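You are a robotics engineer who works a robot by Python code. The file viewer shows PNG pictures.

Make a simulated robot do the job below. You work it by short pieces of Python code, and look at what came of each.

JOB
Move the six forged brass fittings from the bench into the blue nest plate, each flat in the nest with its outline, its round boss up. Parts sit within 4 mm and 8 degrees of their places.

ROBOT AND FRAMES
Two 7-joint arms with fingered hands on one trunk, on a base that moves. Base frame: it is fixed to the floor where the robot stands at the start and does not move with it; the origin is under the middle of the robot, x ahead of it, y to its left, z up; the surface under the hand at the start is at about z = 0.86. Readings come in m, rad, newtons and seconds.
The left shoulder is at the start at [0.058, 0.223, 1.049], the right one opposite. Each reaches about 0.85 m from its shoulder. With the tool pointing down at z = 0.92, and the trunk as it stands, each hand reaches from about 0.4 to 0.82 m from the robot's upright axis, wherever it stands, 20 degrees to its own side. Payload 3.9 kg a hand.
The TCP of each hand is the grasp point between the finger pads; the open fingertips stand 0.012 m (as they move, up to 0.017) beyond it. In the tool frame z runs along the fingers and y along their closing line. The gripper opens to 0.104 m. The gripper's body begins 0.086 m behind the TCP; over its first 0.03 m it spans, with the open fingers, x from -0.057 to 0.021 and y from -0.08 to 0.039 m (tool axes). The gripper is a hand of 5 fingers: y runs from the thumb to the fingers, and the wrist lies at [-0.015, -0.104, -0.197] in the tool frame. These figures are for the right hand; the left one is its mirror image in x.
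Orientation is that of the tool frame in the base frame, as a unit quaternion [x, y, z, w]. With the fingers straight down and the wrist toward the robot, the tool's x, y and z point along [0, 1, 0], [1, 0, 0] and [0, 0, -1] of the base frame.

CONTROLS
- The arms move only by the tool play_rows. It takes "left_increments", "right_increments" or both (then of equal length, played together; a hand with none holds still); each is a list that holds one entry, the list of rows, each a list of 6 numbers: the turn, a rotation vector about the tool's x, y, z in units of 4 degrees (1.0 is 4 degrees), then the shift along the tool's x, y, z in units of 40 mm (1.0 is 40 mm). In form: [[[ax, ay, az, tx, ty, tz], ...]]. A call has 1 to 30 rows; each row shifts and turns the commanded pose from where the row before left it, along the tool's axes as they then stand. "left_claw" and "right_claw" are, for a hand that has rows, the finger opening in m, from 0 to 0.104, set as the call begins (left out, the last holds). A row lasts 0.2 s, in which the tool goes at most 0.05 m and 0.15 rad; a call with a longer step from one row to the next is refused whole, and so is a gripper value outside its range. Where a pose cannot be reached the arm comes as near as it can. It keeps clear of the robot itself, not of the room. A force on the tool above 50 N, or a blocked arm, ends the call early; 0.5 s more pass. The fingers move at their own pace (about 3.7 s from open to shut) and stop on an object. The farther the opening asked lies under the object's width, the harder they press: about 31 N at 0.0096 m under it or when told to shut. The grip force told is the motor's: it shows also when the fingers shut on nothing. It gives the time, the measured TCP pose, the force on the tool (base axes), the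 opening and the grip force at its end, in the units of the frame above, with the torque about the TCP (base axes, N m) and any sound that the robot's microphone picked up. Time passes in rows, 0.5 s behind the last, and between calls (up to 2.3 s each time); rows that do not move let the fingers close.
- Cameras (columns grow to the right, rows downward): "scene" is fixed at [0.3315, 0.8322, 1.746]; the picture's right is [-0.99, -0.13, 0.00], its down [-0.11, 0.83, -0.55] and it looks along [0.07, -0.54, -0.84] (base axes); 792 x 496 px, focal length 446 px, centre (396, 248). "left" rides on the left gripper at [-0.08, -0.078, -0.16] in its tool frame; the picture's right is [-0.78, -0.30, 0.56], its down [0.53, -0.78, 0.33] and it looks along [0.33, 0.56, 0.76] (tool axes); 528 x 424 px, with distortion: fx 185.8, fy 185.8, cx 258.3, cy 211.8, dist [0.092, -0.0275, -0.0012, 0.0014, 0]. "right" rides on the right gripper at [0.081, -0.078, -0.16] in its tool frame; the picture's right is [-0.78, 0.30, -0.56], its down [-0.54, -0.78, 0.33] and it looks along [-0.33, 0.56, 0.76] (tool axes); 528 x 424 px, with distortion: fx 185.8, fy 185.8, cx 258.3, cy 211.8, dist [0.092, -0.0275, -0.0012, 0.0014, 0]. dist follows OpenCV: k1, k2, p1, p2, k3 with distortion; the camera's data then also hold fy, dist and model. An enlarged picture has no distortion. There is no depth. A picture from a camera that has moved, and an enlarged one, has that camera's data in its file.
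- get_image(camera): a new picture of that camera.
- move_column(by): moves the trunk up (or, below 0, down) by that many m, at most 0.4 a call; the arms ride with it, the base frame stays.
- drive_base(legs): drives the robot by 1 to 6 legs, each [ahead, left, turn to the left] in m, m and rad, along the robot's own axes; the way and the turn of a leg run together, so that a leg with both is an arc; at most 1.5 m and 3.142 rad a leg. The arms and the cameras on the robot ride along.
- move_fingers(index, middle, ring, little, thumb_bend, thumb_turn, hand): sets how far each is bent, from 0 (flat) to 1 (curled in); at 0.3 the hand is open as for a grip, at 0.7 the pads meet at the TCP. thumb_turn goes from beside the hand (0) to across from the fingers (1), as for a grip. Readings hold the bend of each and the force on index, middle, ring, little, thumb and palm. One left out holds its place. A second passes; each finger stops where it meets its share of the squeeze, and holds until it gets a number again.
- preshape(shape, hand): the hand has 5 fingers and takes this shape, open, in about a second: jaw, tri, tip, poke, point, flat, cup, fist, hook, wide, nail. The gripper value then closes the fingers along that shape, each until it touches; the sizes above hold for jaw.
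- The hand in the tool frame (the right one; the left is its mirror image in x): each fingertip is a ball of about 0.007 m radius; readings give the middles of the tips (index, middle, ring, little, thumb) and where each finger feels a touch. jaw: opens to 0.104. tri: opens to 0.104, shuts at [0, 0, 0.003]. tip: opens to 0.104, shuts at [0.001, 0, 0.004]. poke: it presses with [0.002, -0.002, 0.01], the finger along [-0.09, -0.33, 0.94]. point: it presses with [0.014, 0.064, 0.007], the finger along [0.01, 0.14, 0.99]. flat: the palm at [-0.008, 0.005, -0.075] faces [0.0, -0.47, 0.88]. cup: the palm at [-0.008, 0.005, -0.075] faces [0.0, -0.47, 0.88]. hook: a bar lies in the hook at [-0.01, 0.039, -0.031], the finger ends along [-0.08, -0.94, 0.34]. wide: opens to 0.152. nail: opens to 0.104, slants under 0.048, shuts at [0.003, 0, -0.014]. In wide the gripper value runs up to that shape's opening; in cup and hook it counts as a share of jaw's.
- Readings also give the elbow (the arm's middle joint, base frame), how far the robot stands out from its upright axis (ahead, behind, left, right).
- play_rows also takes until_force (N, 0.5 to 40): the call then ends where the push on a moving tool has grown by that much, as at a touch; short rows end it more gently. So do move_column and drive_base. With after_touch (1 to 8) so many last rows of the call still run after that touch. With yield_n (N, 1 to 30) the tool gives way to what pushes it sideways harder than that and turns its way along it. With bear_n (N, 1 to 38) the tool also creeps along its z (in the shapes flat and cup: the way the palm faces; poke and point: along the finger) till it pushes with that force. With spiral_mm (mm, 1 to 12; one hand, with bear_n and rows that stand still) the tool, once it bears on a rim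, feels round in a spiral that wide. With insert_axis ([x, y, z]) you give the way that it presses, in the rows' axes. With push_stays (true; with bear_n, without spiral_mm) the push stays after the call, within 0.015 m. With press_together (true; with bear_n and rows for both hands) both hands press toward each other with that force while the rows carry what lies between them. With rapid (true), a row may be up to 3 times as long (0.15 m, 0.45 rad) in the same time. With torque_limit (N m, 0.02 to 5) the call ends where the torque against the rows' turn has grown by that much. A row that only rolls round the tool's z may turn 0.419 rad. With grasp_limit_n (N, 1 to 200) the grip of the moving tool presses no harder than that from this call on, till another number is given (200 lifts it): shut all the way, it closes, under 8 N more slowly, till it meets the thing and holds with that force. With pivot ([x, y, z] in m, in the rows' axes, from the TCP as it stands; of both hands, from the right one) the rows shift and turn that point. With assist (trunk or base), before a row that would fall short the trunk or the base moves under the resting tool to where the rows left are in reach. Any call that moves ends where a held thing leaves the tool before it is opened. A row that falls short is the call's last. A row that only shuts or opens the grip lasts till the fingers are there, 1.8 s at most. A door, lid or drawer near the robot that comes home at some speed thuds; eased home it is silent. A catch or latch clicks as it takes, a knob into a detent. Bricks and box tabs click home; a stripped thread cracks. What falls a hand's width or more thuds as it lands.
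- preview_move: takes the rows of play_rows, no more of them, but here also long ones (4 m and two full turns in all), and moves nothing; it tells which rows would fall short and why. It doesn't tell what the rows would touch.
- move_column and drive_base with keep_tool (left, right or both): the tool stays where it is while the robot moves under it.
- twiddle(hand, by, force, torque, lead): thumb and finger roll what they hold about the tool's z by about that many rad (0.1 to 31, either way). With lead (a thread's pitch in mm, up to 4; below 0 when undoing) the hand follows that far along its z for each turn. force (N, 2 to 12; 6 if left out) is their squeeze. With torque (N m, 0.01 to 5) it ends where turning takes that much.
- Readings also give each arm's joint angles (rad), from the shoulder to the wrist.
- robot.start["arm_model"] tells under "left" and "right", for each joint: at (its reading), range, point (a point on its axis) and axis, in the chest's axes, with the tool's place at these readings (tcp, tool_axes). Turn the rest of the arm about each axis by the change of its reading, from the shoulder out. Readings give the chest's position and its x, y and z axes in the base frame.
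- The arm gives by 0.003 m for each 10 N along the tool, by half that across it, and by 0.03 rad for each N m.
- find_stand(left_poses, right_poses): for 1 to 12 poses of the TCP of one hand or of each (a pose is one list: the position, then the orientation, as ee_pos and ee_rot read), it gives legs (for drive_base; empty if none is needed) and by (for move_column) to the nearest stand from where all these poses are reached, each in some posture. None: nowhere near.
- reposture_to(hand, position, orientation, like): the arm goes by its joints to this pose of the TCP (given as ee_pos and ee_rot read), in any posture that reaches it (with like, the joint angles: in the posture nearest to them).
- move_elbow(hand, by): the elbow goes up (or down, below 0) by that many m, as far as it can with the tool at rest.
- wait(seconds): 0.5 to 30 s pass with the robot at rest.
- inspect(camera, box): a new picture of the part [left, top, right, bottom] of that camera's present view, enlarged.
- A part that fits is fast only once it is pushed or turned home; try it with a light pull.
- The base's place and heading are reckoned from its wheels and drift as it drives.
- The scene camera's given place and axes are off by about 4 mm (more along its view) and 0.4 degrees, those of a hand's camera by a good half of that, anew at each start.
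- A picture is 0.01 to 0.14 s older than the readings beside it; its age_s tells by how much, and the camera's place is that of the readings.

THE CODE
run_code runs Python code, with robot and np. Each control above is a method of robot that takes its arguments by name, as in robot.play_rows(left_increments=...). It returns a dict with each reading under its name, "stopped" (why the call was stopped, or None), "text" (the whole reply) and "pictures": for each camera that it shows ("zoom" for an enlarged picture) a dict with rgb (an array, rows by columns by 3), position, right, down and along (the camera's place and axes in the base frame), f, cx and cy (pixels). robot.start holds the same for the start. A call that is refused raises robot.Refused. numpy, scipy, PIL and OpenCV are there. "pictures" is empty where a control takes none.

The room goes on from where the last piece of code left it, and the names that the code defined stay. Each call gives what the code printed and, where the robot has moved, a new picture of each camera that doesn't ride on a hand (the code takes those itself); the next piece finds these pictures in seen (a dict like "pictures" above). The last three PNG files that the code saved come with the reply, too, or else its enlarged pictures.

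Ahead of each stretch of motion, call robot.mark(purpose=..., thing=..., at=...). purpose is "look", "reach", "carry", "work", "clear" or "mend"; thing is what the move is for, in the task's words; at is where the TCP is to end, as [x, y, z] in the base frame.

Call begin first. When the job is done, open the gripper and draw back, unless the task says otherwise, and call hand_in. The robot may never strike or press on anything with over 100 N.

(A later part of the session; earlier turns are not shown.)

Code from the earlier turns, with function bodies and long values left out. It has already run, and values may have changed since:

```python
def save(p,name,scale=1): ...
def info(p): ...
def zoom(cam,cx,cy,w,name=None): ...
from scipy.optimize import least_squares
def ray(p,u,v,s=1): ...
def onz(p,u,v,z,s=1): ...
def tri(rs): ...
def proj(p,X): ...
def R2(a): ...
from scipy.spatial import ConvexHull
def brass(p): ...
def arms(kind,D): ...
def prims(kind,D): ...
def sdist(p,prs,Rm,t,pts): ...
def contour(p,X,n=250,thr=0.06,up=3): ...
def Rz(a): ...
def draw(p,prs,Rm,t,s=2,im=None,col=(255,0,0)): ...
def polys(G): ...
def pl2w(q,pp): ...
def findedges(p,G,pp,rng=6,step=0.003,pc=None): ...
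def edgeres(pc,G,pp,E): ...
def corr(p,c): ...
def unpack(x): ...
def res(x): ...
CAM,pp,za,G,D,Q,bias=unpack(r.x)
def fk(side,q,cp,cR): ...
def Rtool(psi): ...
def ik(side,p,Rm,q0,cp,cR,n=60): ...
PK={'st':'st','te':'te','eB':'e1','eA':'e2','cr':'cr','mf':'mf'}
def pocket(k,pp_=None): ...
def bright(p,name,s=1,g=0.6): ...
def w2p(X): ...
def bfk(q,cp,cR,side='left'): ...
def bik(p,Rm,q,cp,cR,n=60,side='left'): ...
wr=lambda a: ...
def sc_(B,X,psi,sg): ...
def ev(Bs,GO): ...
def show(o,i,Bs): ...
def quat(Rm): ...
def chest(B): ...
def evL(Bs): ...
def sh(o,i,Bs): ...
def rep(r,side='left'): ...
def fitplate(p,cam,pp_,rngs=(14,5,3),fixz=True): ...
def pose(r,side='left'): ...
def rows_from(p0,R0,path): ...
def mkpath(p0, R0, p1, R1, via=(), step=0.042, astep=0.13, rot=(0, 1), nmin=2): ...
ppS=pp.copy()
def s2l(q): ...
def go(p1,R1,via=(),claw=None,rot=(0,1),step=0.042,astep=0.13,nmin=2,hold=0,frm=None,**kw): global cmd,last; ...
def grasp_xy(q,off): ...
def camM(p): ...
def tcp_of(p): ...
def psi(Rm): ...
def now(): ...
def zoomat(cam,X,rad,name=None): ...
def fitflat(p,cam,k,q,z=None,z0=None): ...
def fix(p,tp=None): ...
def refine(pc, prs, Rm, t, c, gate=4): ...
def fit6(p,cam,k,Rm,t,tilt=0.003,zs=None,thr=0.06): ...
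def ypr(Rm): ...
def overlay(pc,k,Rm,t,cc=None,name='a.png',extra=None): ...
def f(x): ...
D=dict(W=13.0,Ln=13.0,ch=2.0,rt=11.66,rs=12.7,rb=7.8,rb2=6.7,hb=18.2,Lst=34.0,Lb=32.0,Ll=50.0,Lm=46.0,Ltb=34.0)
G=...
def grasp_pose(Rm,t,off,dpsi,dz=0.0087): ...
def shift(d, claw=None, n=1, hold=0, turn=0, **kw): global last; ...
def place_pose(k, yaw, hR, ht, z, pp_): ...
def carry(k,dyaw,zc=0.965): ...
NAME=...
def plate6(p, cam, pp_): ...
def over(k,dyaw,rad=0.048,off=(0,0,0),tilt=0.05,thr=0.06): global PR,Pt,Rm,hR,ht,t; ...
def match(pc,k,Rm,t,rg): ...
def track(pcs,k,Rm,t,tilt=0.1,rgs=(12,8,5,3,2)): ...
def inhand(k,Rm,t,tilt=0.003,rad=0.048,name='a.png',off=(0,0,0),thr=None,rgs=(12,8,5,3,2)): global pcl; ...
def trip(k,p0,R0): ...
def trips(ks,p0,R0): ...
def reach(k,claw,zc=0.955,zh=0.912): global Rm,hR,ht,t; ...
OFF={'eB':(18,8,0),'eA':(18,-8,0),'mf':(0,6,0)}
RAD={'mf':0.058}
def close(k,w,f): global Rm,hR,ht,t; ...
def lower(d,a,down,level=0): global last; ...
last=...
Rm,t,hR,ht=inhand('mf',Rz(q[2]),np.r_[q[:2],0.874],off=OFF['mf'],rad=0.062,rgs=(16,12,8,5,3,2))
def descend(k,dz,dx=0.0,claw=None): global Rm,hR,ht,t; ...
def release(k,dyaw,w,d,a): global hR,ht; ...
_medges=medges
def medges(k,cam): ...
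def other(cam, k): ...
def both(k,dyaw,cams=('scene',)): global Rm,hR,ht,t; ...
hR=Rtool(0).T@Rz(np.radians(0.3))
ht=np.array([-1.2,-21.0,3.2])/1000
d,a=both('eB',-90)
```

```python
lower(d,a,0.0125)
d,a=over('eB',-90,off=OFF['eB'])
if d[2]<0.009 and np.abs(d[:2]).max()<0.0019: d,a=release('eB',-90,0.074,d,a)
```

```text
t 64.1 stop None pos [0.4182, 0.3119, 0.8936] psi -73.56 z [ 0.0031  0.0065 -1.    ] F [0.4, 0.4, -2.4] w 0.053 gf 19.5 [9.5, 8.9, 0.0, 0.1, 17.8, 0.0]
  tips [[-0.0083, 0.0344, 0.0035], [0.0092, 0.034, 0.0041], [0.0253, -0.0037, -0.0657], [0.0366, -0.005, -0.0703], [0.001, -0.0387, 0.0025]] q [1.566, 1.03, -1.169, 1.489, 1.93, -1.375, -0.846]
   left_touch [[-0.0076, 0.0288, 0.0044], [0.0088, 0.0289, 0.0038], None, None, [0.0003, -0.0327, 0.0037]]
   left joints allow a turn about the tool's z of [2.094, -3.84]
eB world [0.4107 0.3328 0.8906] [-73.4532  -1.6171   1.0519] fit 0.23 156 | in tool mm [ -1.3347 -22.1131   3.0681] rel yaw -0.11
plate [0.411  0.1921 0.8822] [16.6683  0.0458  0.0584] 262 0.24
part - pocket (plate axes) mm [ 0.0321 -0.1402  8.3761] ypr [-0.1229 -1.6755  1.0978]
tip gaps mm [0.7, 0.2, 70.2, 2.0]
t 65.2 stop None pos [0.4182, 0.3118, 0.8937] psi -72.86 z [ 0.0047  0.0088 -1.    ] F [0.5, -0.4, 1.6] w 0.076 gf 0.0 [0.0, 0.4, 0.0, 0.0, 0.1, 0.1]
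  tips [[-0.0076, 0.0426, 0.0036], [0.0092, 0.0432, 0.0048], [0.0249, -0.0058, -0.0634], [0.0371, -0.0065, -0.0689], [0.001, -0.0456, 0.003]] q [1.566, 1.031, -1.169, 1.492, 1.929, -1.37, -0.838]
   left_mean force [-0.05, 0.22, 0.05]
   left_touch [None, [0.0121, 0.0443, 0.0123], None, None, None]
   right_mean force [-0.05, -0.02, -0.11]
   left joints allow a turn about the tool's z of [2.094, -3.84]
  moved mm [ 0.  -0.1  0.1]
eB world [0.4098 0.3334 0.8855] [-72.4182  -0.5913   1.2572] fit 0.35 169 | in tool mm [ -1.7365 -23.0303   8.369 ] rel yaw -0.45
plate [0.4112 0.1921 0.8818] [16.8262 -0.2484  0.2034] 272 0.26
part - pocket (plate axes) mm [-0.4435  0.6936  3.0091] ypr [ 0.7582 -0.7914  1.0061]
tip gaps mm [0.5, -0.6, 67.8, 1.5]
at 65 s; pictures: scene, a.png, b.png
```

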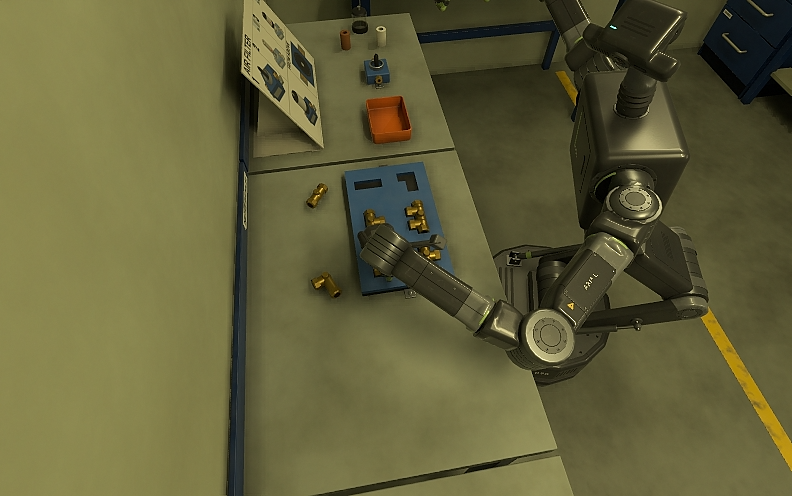

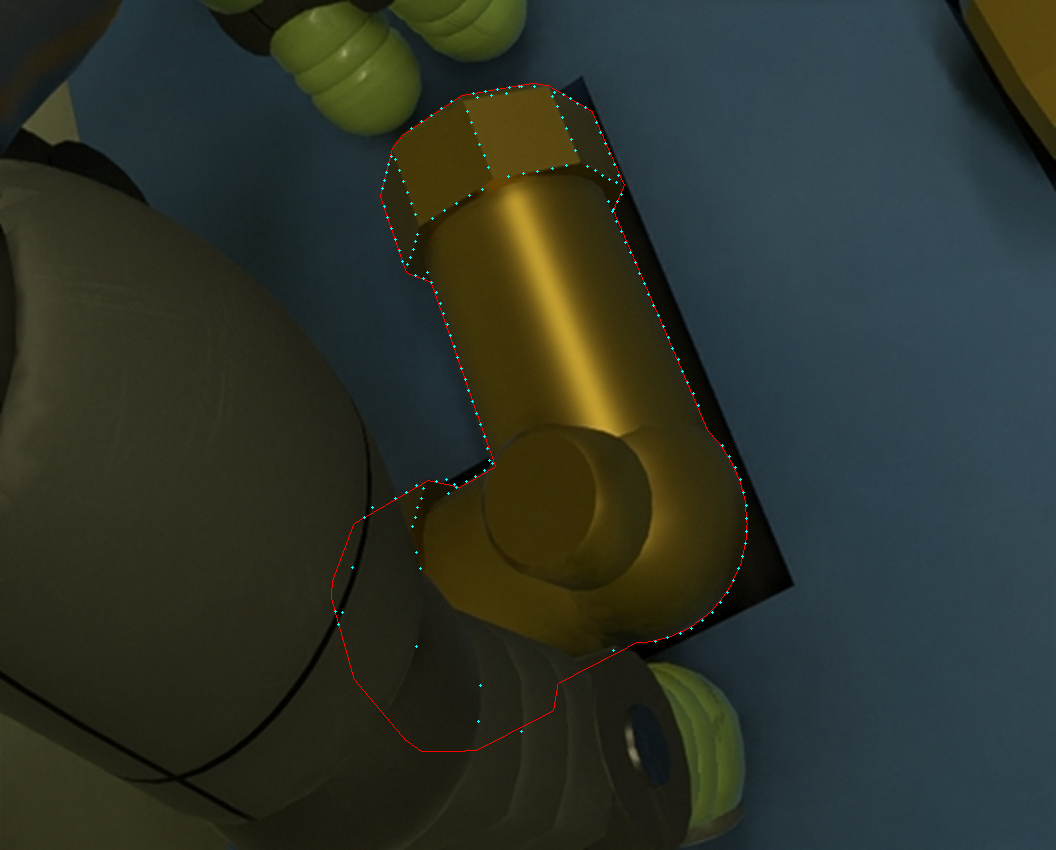

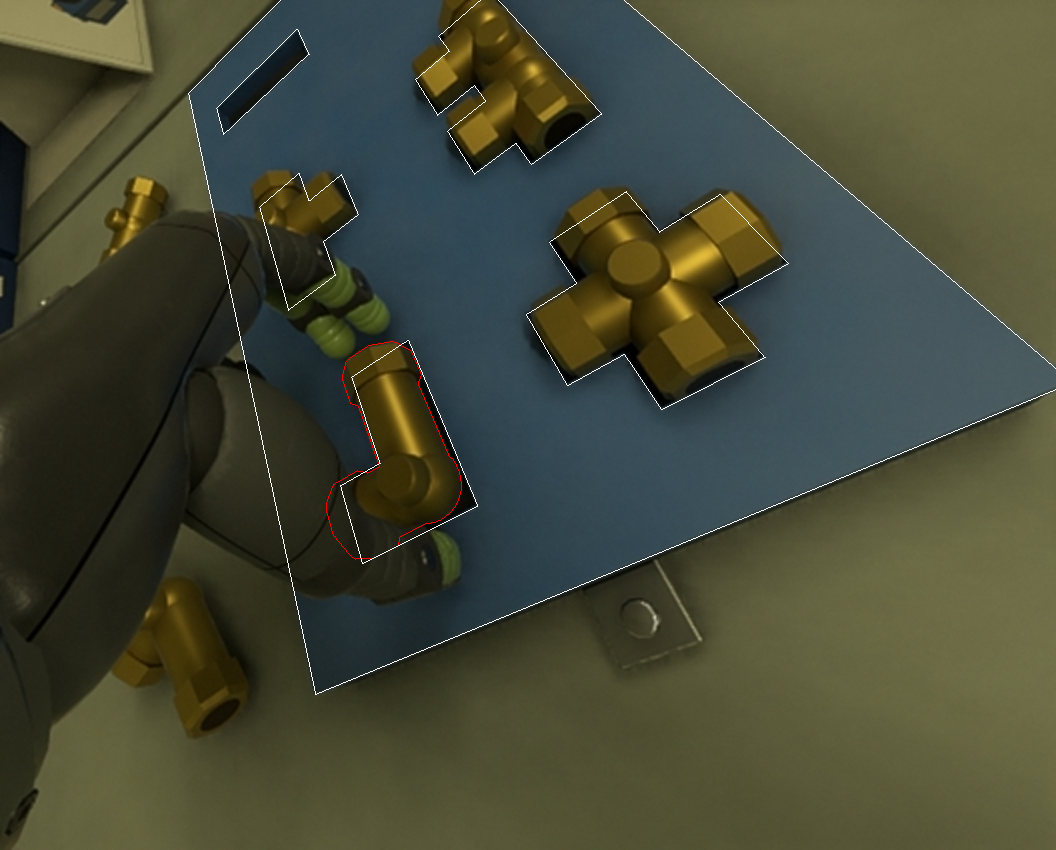

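```python
reach('eA',None,zc=0.95)
if np.linalg.norm(ht[:2]-[-0.0055,0.019])<0.005:
    descend('eA',0.004)
    if abs(ht[0]+0.0055)<0.0014 and abs(ht[2]-0.0038)<0.0012: close('eA',0.047,27)
```

```text
t 67.0 stop None pos [0.535, 0.3846, 0.9109] psi -49.04 z [-0.0005 -0.0044 -1.    ] F [-0.2, 0.2, -0.4] w 0.0758 gf 0.1 [0.0, 0.1, 0.1, 0.0, 0.1, 0.1]
  tips [[-0.0088, 0.0445, 0.004], [0.0082, 0.0442, 0.0038], [0.0246, -0.0075, -0.055], [0.0361, -0.0079, -0.061], [0.0001, -0.0446, 0.0029]] q [1.695, 0.801, -1.211, 0.888, 1.799, -1.347, -0.801]
   left joints allow a turn about the tool's z of [0.349, -2.793]
  rows 7 err mm [-1.5636 -0.4753 -1.1   ] deg [-0.2549  0.0258 -0.5842]
eA world [0.5444 0.3663 0.8739] [131.3613  -0.2162  -0.2046] fit 0.28 244 | in tool mm [-4.7424 19.8679 37.0895] rel yaw 179.60
t 67.9 stop None pos [0.537, 0.3855, 0.8785] psi -48.53 z [-0.0049 -0.004  -1.    ] F [-0.1, 0.2, -1.2] w 0.0758 gf 0.0 [0.0, 0.0, 0.0, 0.1, 0.0, 0.0]
  tips [[-0.0088, 0.0445, 0.004], [0.0082, 0.0442, 0.0038], [0.0246, -0.0075, -0.055], [0.0361, -0.0079, -0.061], [0.0001, -0.0446, 0.0029]] q [1.625, 0.813, -1.201, 0.913, 1.792, -1.288, -0.808]
   left joints allow a turn about the tool's z of [0.349, -2.793]
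  rows 3 err mm [1.0006 1.2814 0.613 ] deg [0.0263 0.2561 0.1127]
eA world [0.5461 0.3671 0.8747] [131.319   -0.5135  -0.3446] fit 0.29 233 | in tool mm [-5.351  19.8073  3.852 ] rel yaw -179.84
t 69.4 stop None pos [0.5375, 0.385, 0.8788] psi -48.53 z [-0.0042 -0.0059 -1.    ] F [0.4, 0.0, 0.2] w 0.0511 gf 18.3 [10.4, 12.4, 0.0, 0.1, 22.8, 0.0]
  tips [[-0.0081, 0.0349, 0.004], [0.0095, 0.0359, 0.0037], [0.025, -0.0074, -0.0633], [0.0358, -0.0077, -0.0679], [-0.0014, -0.0354, 0.0028]] q [1.625, 0.813, -1.201, 0.913, 1.794, -1.288, -0.808]
   left_mean force [-0.03, -0.12, 0.05]
   left_touch [[-0.0077, 0.0308, 0.0057], [0.009, 0.0325, 0.0043], None, None, [0.0006, -0.0309, 0.0037]]
   right_mean force [-0.24, -0.21, 0.16]
   left joints allow a turn about the tool's z of [0.349, -2.793]
  moved mm [ 0.5 -0.5  0.3]
eA world [0.5455 0.3683 0.8743] [132.578   -0.9529  -1.0097] fit 0.22 211 | in tool mm [-5.0773 17.791   4.5362] rel yaw 178.90
at 69 s; pictures: scene, a.png
```

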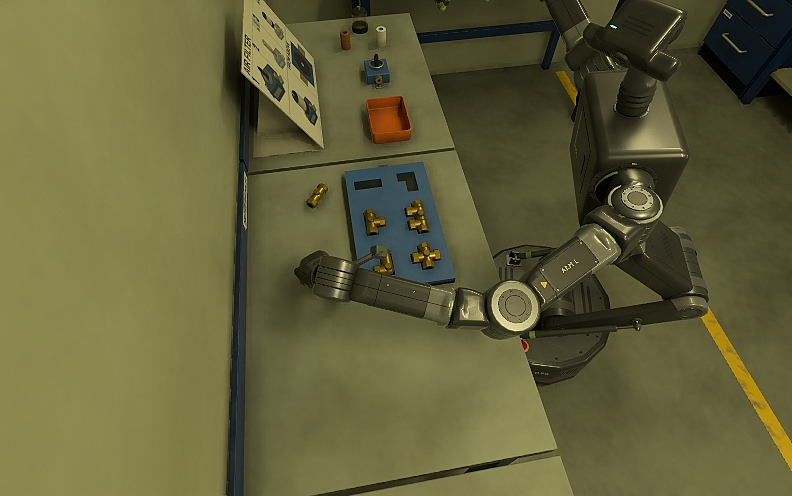

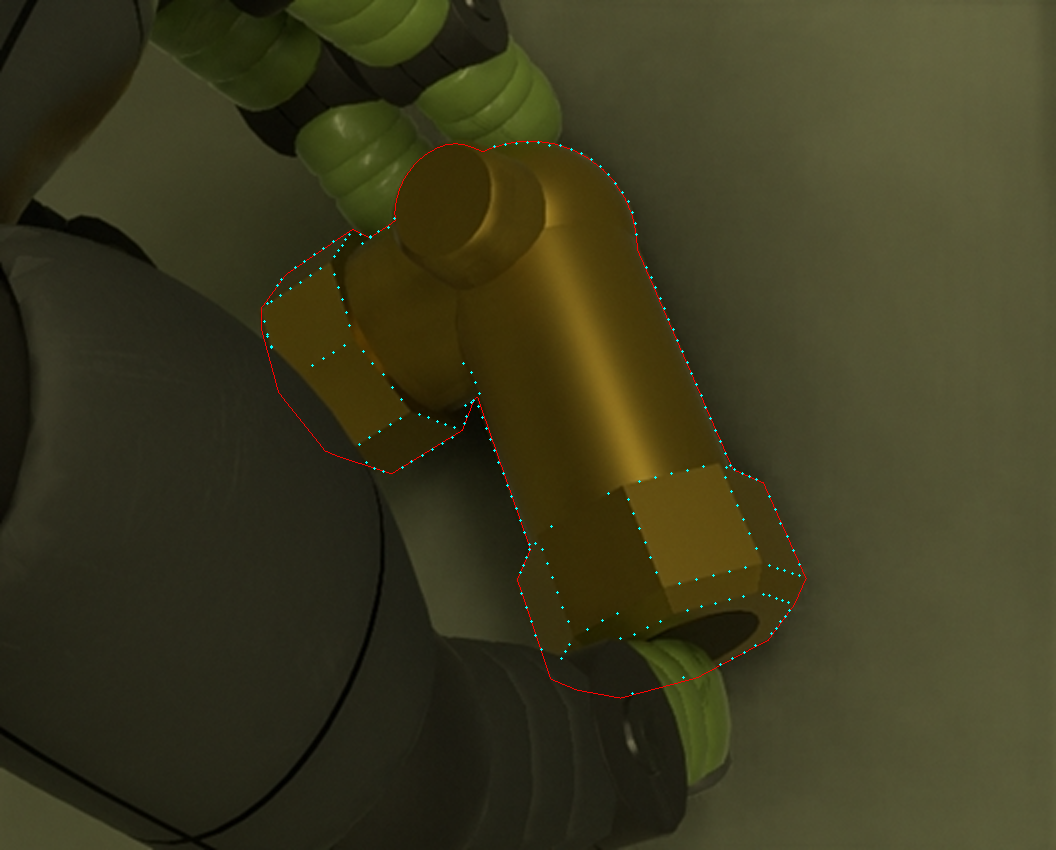

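```python
carry('eA',90,zc=0.955)
d,a=over('eA',90,off=OFF['eA'])
d1,a1=d,a
try: d,a=both('eA',90,cams=('right',))
except Exception as e: print(e)
```

```text
t 73.3 stop None pos [0.3932, 0.0651, 0.9084] psi -74.13 z [ 0.002   0.0003 -1.    ] F [-0.1, 0.7, -2.7] w 0.0524 gf 16.7 [7.2, 10.4, 0.0, 0.1, 17.6, 0.1]
  tips [[-0.0081, 0.0349, 0.004], [0.0095, 0.0359, 0.0037], [0.0253, -0.004, -0.0652], [0.0363, -0.0046, -0.0712], [0.0006, -0.0358, 0.0028]] q [1.674, 0.607, -1.306, 1.696, 1.682, -1.169, -0.227]
   left_touch [[-0.0085, 0.0307, 0.0057], [0.0089, 0.0311, 0.005], None, None, [-0.0006, -0.0311, 0.0033]]
   left joints allow a turn about the tool's z of [2.443, -3.491]
  rows 14 err mm [ 1.2311  0.9948 -0.6362] deg [ 0.0157 -0.1136  0.1318]
eA world [0.3936 0.0469 0.9029] [107.0809  -1.9931  -4.7618] fit 0.21 207 | in tool mm [-4.5695 17.576   5.5378] rel yaw 178.79
plate [0.4109 0.1941 0.8835] [16.7956 -0.0588  0.0333] 130 0.1
part - pocket (plate axes) mm [ 0.9367 -0.8522 19.4925] ypr [ 0.2832 -1.96   -4.7028]
tip gaps mm [14.0, 14.4, 83.2, 15.2]
right plate [0.4107 0.1921 0.8835] [16.6805 -0.0156  0.1009] 267 0.18
both: part - pocket [ 1.0769 -1.0264 19.1179] [ 0.2237 -1.8755 -4.826 ] 0.3 [205, 193] in tool [-4.4269 17.7476  5.9127]
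at 73 s; pictures: scene, a.png, b.png, c.png
```

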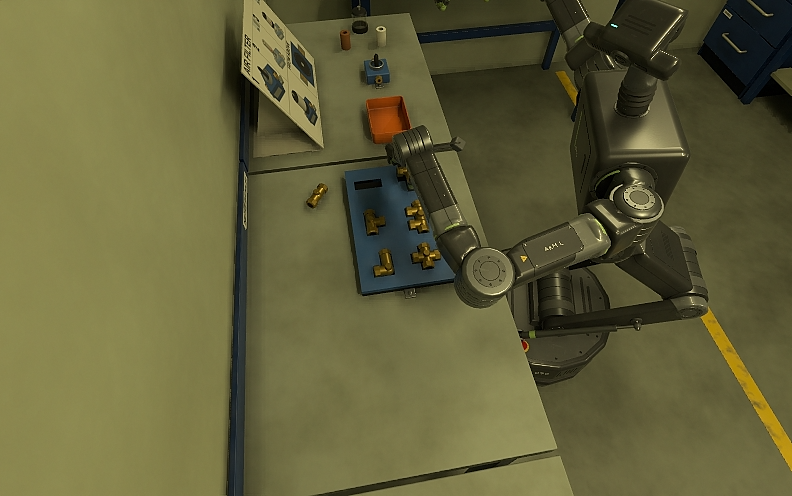

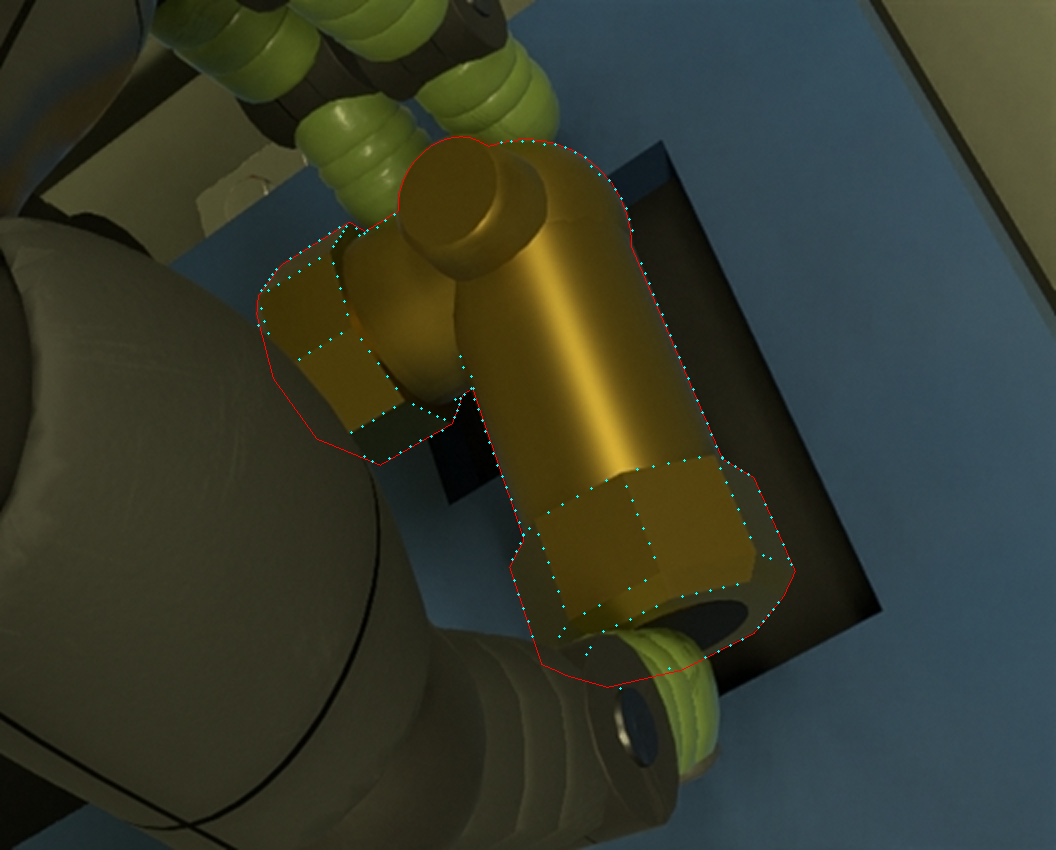

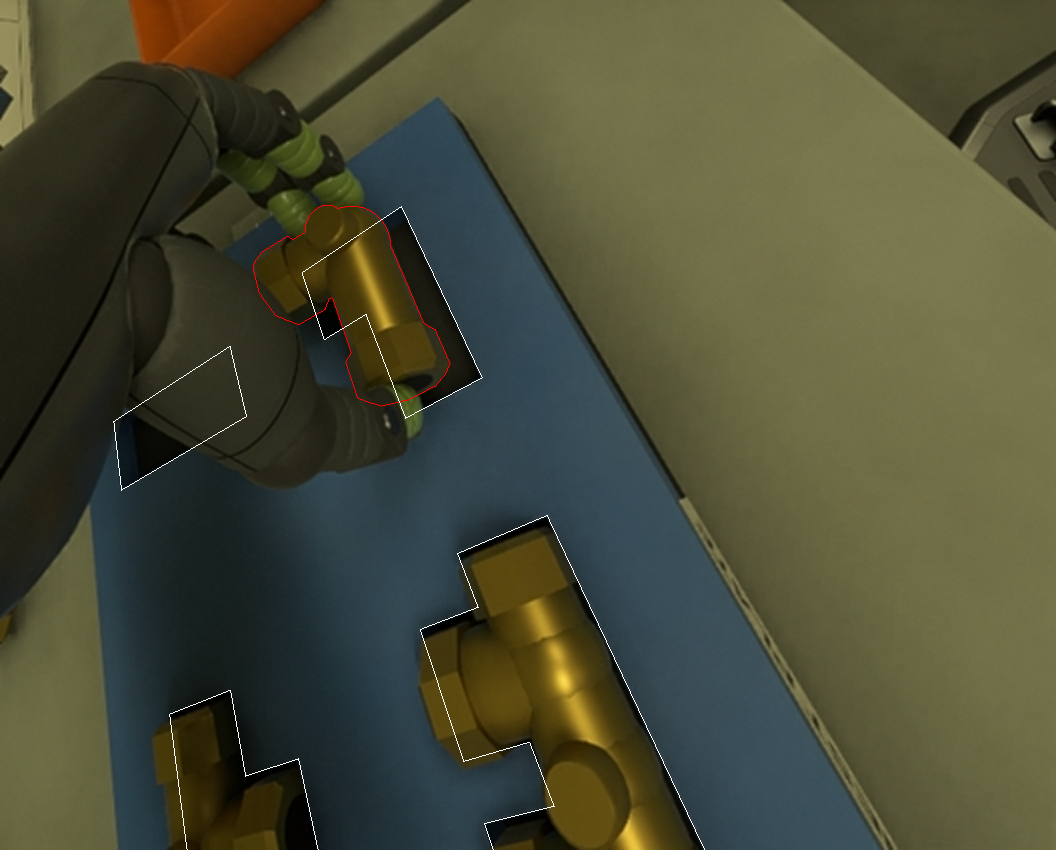

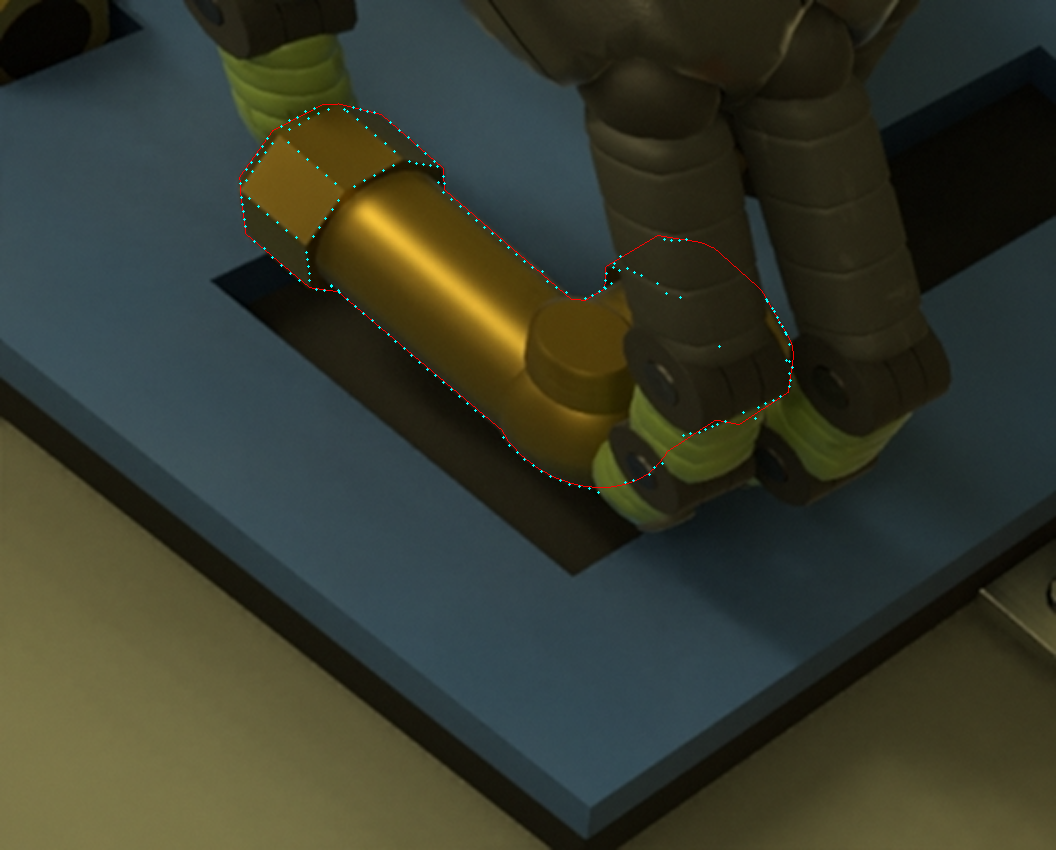

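```python
lower(d,a,0.0142,level=0.45)
d,a=over('eA',90,off=OFF['eA'])
if d[2]<0.008 and np.abs(d[:2]).max()<0.0017 and abs(a[2])<6: d,a=release('eA',90,0.074,d,a)
```

```text
t 74.7 stop None pos [0.3924, 0.065, 0.895] psi -74.23 z [-0.0278 -0.018  -0.9995] F [-0.1, 0.3, -2.6] w 0.0531 gf 20.3 [8.6, 10.5, 0.1, 0.1, 18.8, 0.1]
  tips [[-0.0092, 0.0333, 0.0044], [0.0087, 0.035, 0.0042], [0.0253, -0.004, -0.0652], [0.0363, -0.0046, -0.0712], [0.0006, -0.0358, 0.0028]] q [1.637, 0.613, -1.304, 1.686, 1.696, -1.154, -0.25]
   left_touch [[-0.0072, 0.0297, 0.0056], [0.0092, 0.031, 0.0042], None, None, [-0.0004, -0.031, 0.0031]]
   left joints allow a turn about the tool's z of [2.443, -3.491]
eA world [0.3926 0.0471 0.89  ] [107.3968  -1.4254  -3.1834] fit 0.2 207 | in tool mm [-4.5383 17.2073  5.3054] rel yaw 178.37
plate [0.4158 0.1943 0.8843] [16.684  -0.1778  0.1362] 59 0.14
part - pocket (plate axes) mm [-4.5309  0.7103  6.2735] ypr [ 0.7084 -1.2914 -3.0039]
tip gaps mm [0.5, 0.1, 68.4, 1.0]
at 75 s; pictures: scene, a.png, b.png
```

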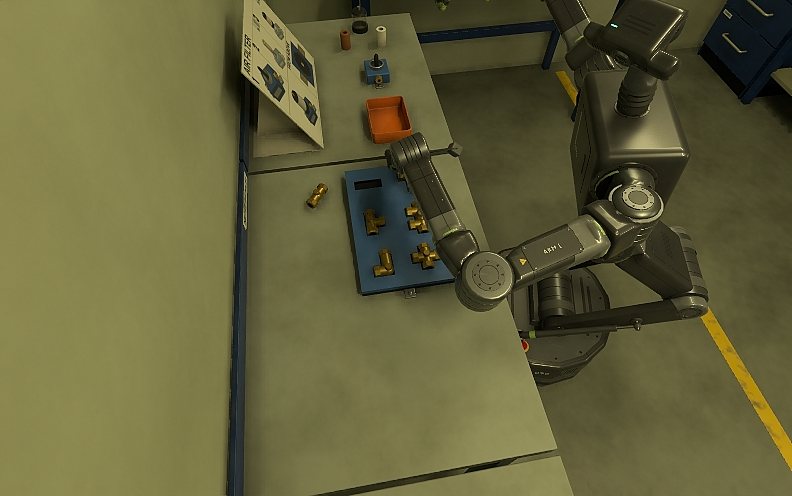

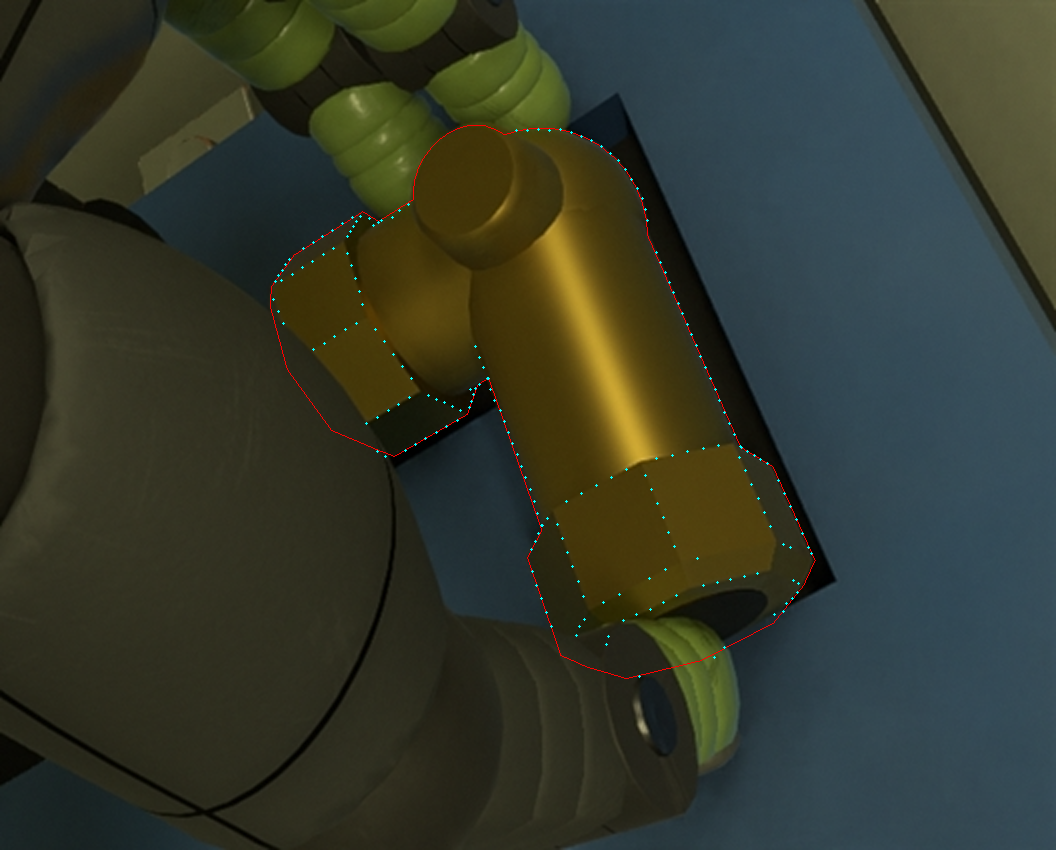

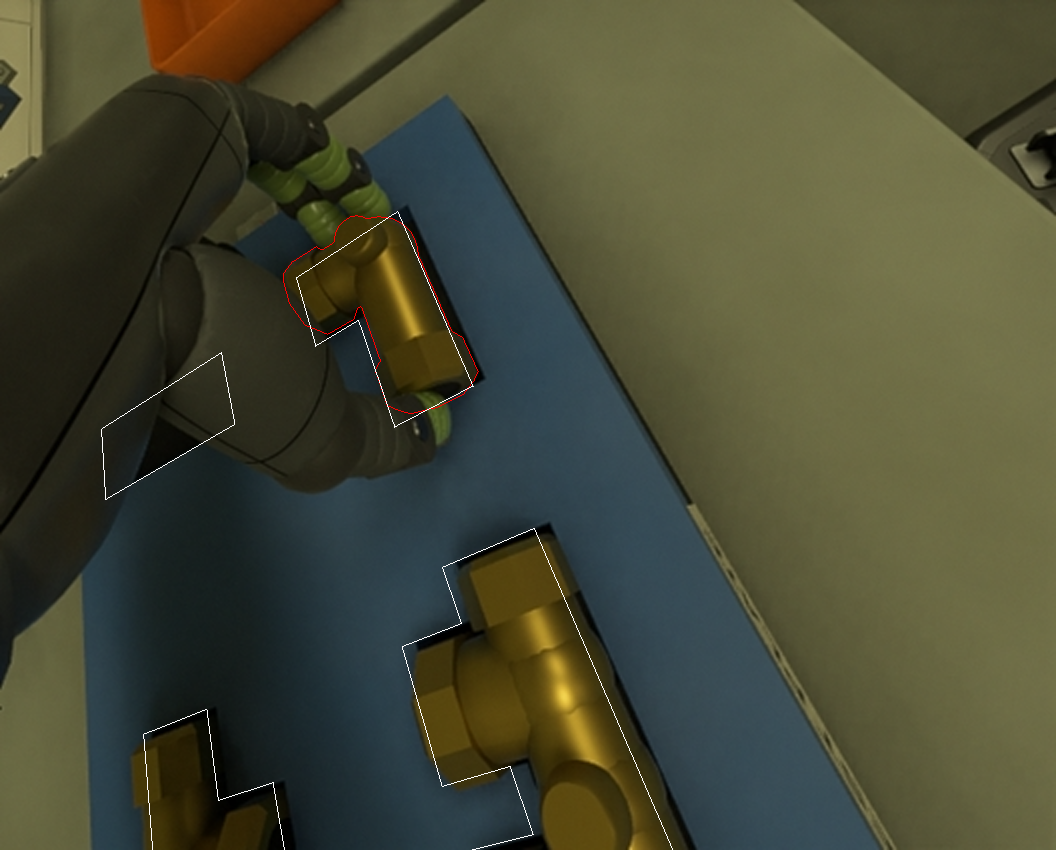

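```python
_fitplate=fitplate
def fitplate(p,cam,pp_,rngs=None,fixz=False):
    pc=corr(p,CAM[cam]);x=np.array(pp_,float)
    for g in (8,5,3):
        E=findedges(p,G,x,g,pc=pc)
        r=least_squares(lambda y:np.r_[edgeres(pc,G,y,E),np.tile((y-pp_)/[.004,.004,.01,.004],4)],x,loss='cauchy',f_scale=g/3,x_scale=[.001,.001,.005,.001]);x=r.x
    return x,E,np.median(abs(r.fun))
d,a=over('eA',90,off=OFF['eA'])
d,a=both('eA',90,cams=('right',))
if d[2]<0.008 and np.abs(d[:2]).max()<0.0017 and abs(a[2])<6: d,a=release('eA',90,0.074,d,a)
```

```text
eA world [0.3925 0.0472 0.89  ] [107.3977  -1.5446  -3.2479] fit 0.23 205 | in tool mm [-4.5644 17.1476  5.2847] rel yaw 178.37
plate [0.4115 0.193  0.8841] [16.6987 -0.1398  0.0803] 109 0.1
part - pocket (plate axes) mm [-0.0434  0.7422  6.2298] ypr [ 0.6952 -1.4661 -3.1071]
tip gaps mm [0.5, 0.1, 68.4, 0.9]
right plate [0.4109 0.1923 0.8831] [16.7199 -0.085   0.1989] 242 0.16
both: part - pocket [0.175  0.4463 5.7804] [ 0.6572 -1.1944 -3.1222] 0.3 [205, 183] in tool [-4.326  17.4349  5.7294]
t 75.8 stop None pos [0.3923, 0.0651, 0.895] psi -74.59 z [-0.0298 -0.0182 -0.9994] F [-0.2, 0.1, 0.2] w 0.0766 gf 0.0 [0.1, 0.2, 0.0, 0.0, 0.0, 0.0]
  tips [[-0.009, 0.0441, 0.004], [0.0102, 0.0469, 0.0041], [0.0254, -0.0069, -0.0617], [0.0364, -0.0065, -0.069], [0.0007, -0.0449, 0.0025]] q [1.635, 0.611, -1.302, 1.681, 1.702, -1.157, -0.262]
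   left_mean force [0.37, 0.12, 0.12]
   left_touch [None, [0.0135, 0.0483, 0.0123], None, None, None]
   right_mean force [-0.25, -0.19, -0.16]
   left joints allow a turn about the tool's z of [2.443, -3.665]
  moved mm [-0.1  0.1  0. ]
eA world [0.3928 0.0476 0.8874] [107.7187  -0.9184  -0.6347] fit 0.2 216 | in tool mm [-3.9046 16.9266  7.8648] rel yaw 177.69
plate [0.4112 0.1931 0.8841] [16.8227 -0.0452  0.0665] 125 0.13
part - pocket (plate axes) mm [0.3013 1.0652 3.5532] ypr [ 0.8952 -0.8526 -0.5885]
tip gaps mm [0.9, 0.2, 64.8, 1.1]
at 76 s; pictures: scene, c.png, a.png, b.png
```

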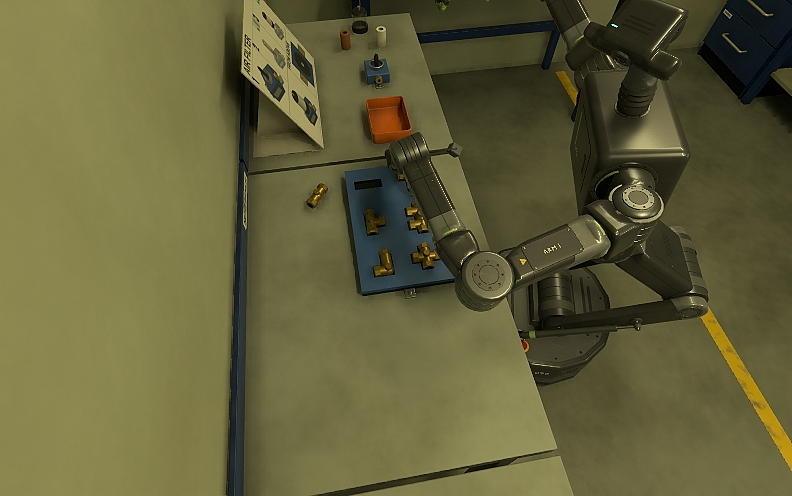

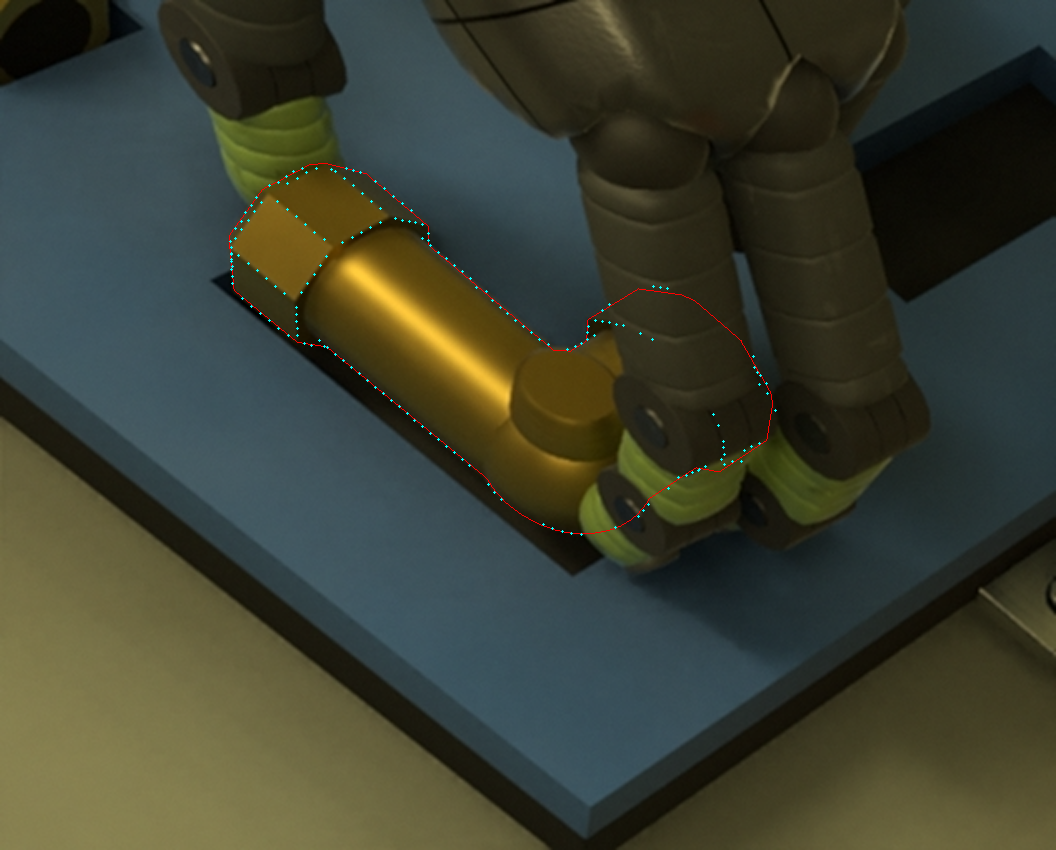

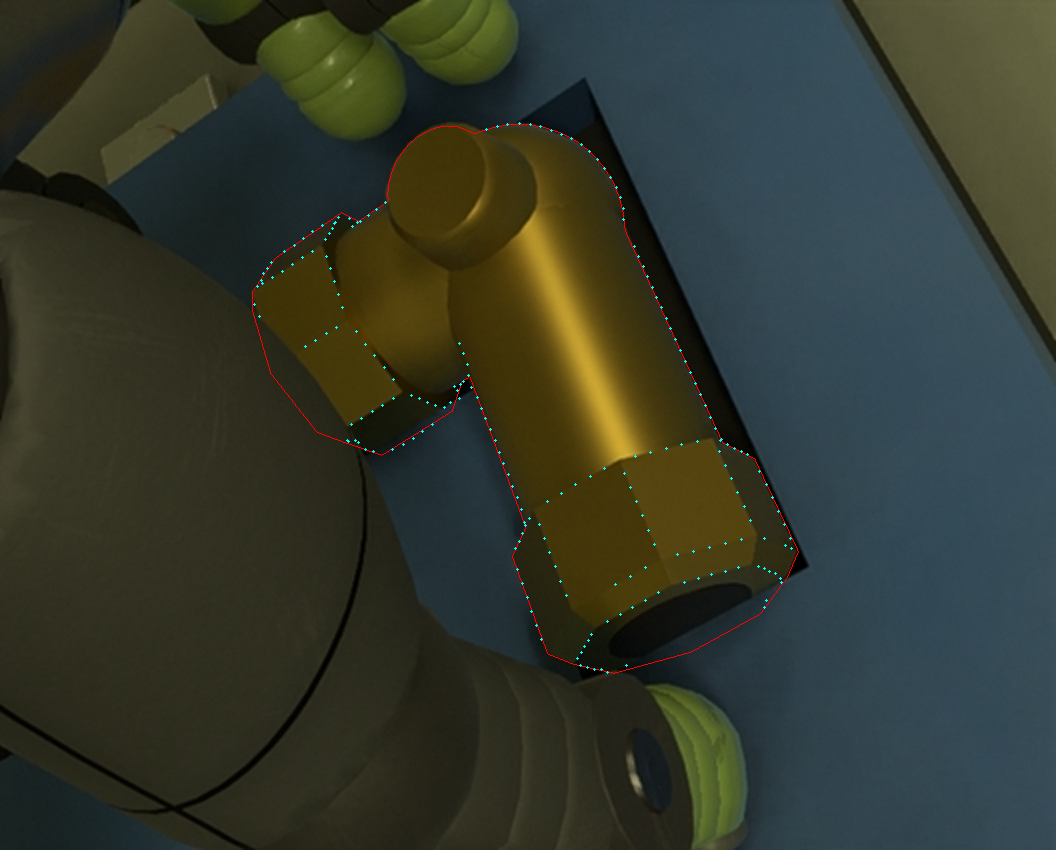

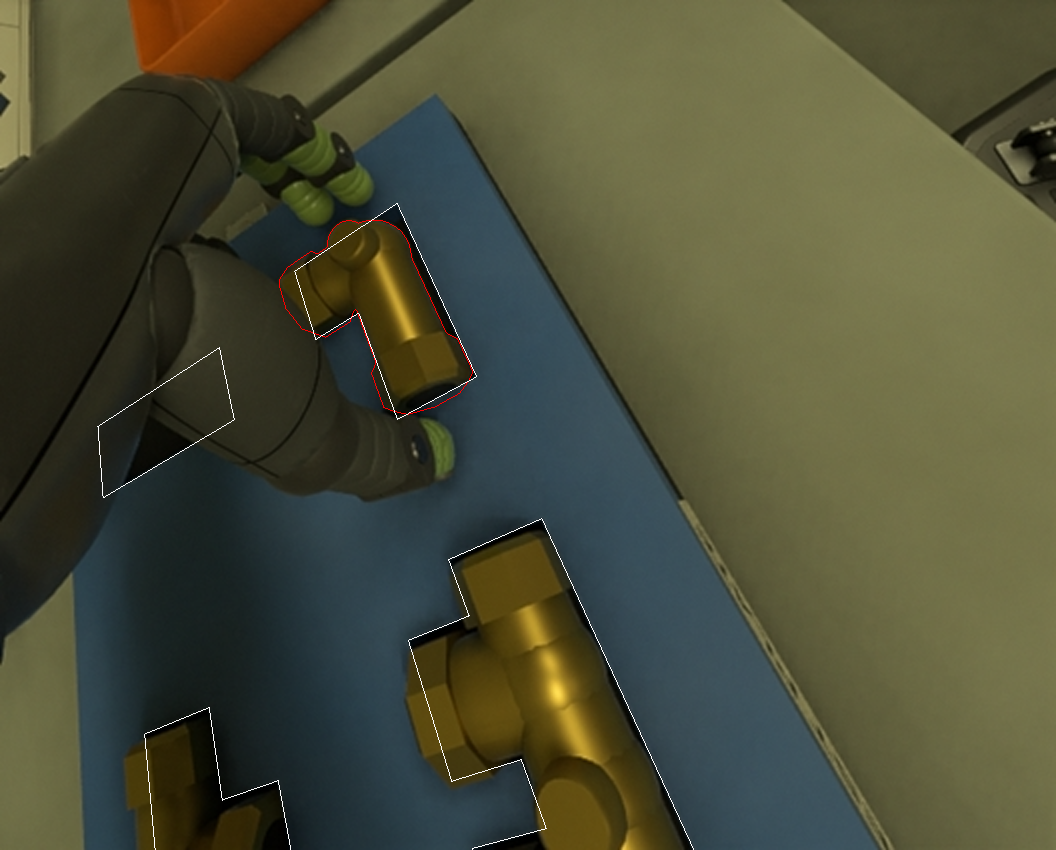

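```python
reach('st',None,zc=0.955,zh=0.915)
if np.linalg.norm(ht[:2])<0.005:
    descend('st',0.0028,claw=0.042)
```

```text
t 78.4 stop None pos [0.6181, 0.1345, 0.9127] psi -18.23 z [-0.0009 -0.0056 -1.    ] F [-0.6, -0.5, -0.2] w 0.0747 gf 0.0 [0.0, 0.0, 0.0, 0.0, 0.0, 0.0]
  tips [[-0.009, 0.0441, 0.004], [0.0087, 0.0438, 0.004], [0.0246, -0.0073, -0.0543], [0.0365, -0.0086, -0.0617], [0.0007, -0.0449, 0.0025]] q [1.794, 0.3, -1.445, 0.869, 1.354, -1.086, 0.281]
   left joints allow a turn about the tool's z of [0.524, -1.047]
  rows 11 err mm [-0.1164  0.8543 -2.3   ] deg [-0.3202  0.0505 -0.3149]
st world [0.6182 0.1343 0.8739] [72.0533  0.0353  0.0408] fit 0.18 223 | in tool mm [ 0.0265  0.0836 38.8298] rel yaw -90.28
t 79.7 stop None pos [0.6177, 0.1337, 0.8772] psi -17.66 z [ 0.0007 -0.0044 -1.    ] F [0.1, 0.1, -0.5] w 0.0418 gf 0.0 [0.1, 0.1, 0.0, 0.0, 0.1, 0.1]
  tips [[-0.0095, 0.0281, 0.0039], [0.0083, 0.029, 0.0039], [0.0259, -0.0069, -0.0551], [0.0372, -0.0088, -0.0619], [-0.0004, -0.0296, 0.0034]] q [1.735, 0.311, -1.454, 0.894, 1.311, -1.035, 0.312]
   left joints allow a turn about the tool's z of [0.524, -1.222]
  rows 4 err mm [-0.4529 -0.5821  0.5292] deg [ 0.0676 -0.0911  0.2883]
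st world [0.6174 0.1329 0.8746] [72.1094  0.0744  0.0244] fit 0.17 154 | in tool mm [-0.8114 -0.0574  2.635 ] rel yaw -89.77
at 80 s; pictures: scene, a.png
```

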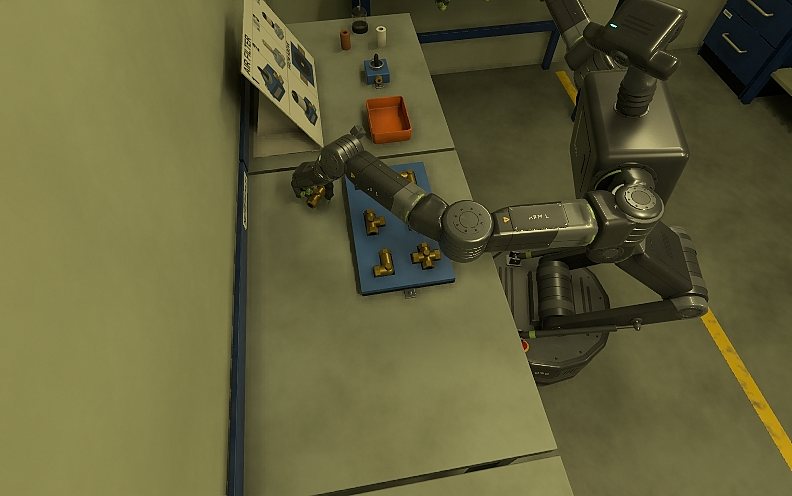

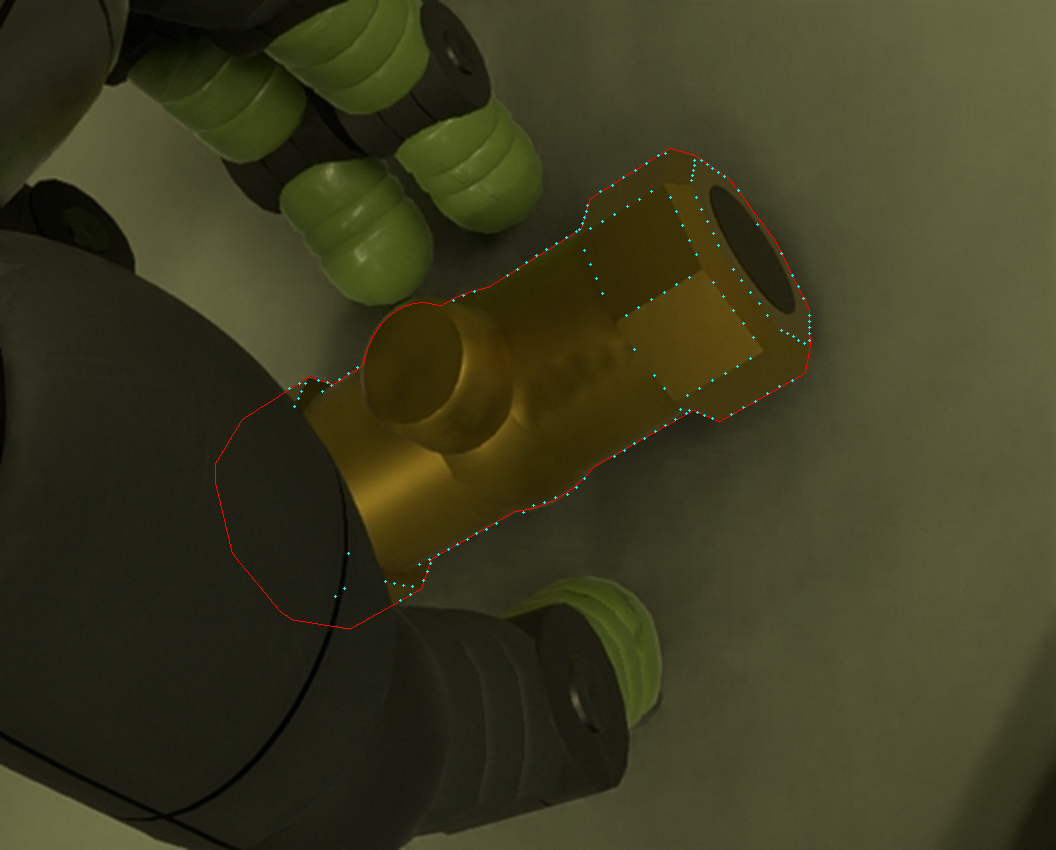

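```python
close('st',0.012,20)
```

```text
t 81.2 stop None pos [0.6176, 0.1343, 0.8775] psi -17.66 z [-0.002 -0.004 -1.   ] F [0.0, 0.3, 0.2] w 0.0224 gf 19.8 [8.7, 7.5, 0.1, 0.1, 15.0, 0.0]
  tips [[-0.0091, 0.0169, 0.0029], [0.0094, 0.0172, 0.0027], [0.0241, -0.0069, -0.0617], [0.0363, -0.0075, -0.0675], [0.0001, -0.0173, 0.002]] q [1.735, 0.312, -1.454, 0.899, 1.309, -1.035, 0.318]
   left_mean force [-0.06, 0.21, 0.02]
   left_touch [[-0.009, 0.0129, 0.0031], [0.009, 0.0128, 0.003], None, None, [-0.0012, -0.0118, 0.003]]
   right_mean force [-0.15, 0.21, -0.14]
   left joints allow a turn about the tool's z of [0.524, -1.222]
  moved mm [-0.1  0.6  0.3]
st world [0.6162 0.1334 0.8757] [73.7586 -0.038  -1.2538] fit 0.16 137 | in tool mm [-1.2481 -1.0616  1.8234] rel yaw -91.42
at 81 s; pictures: scene, a.png
```

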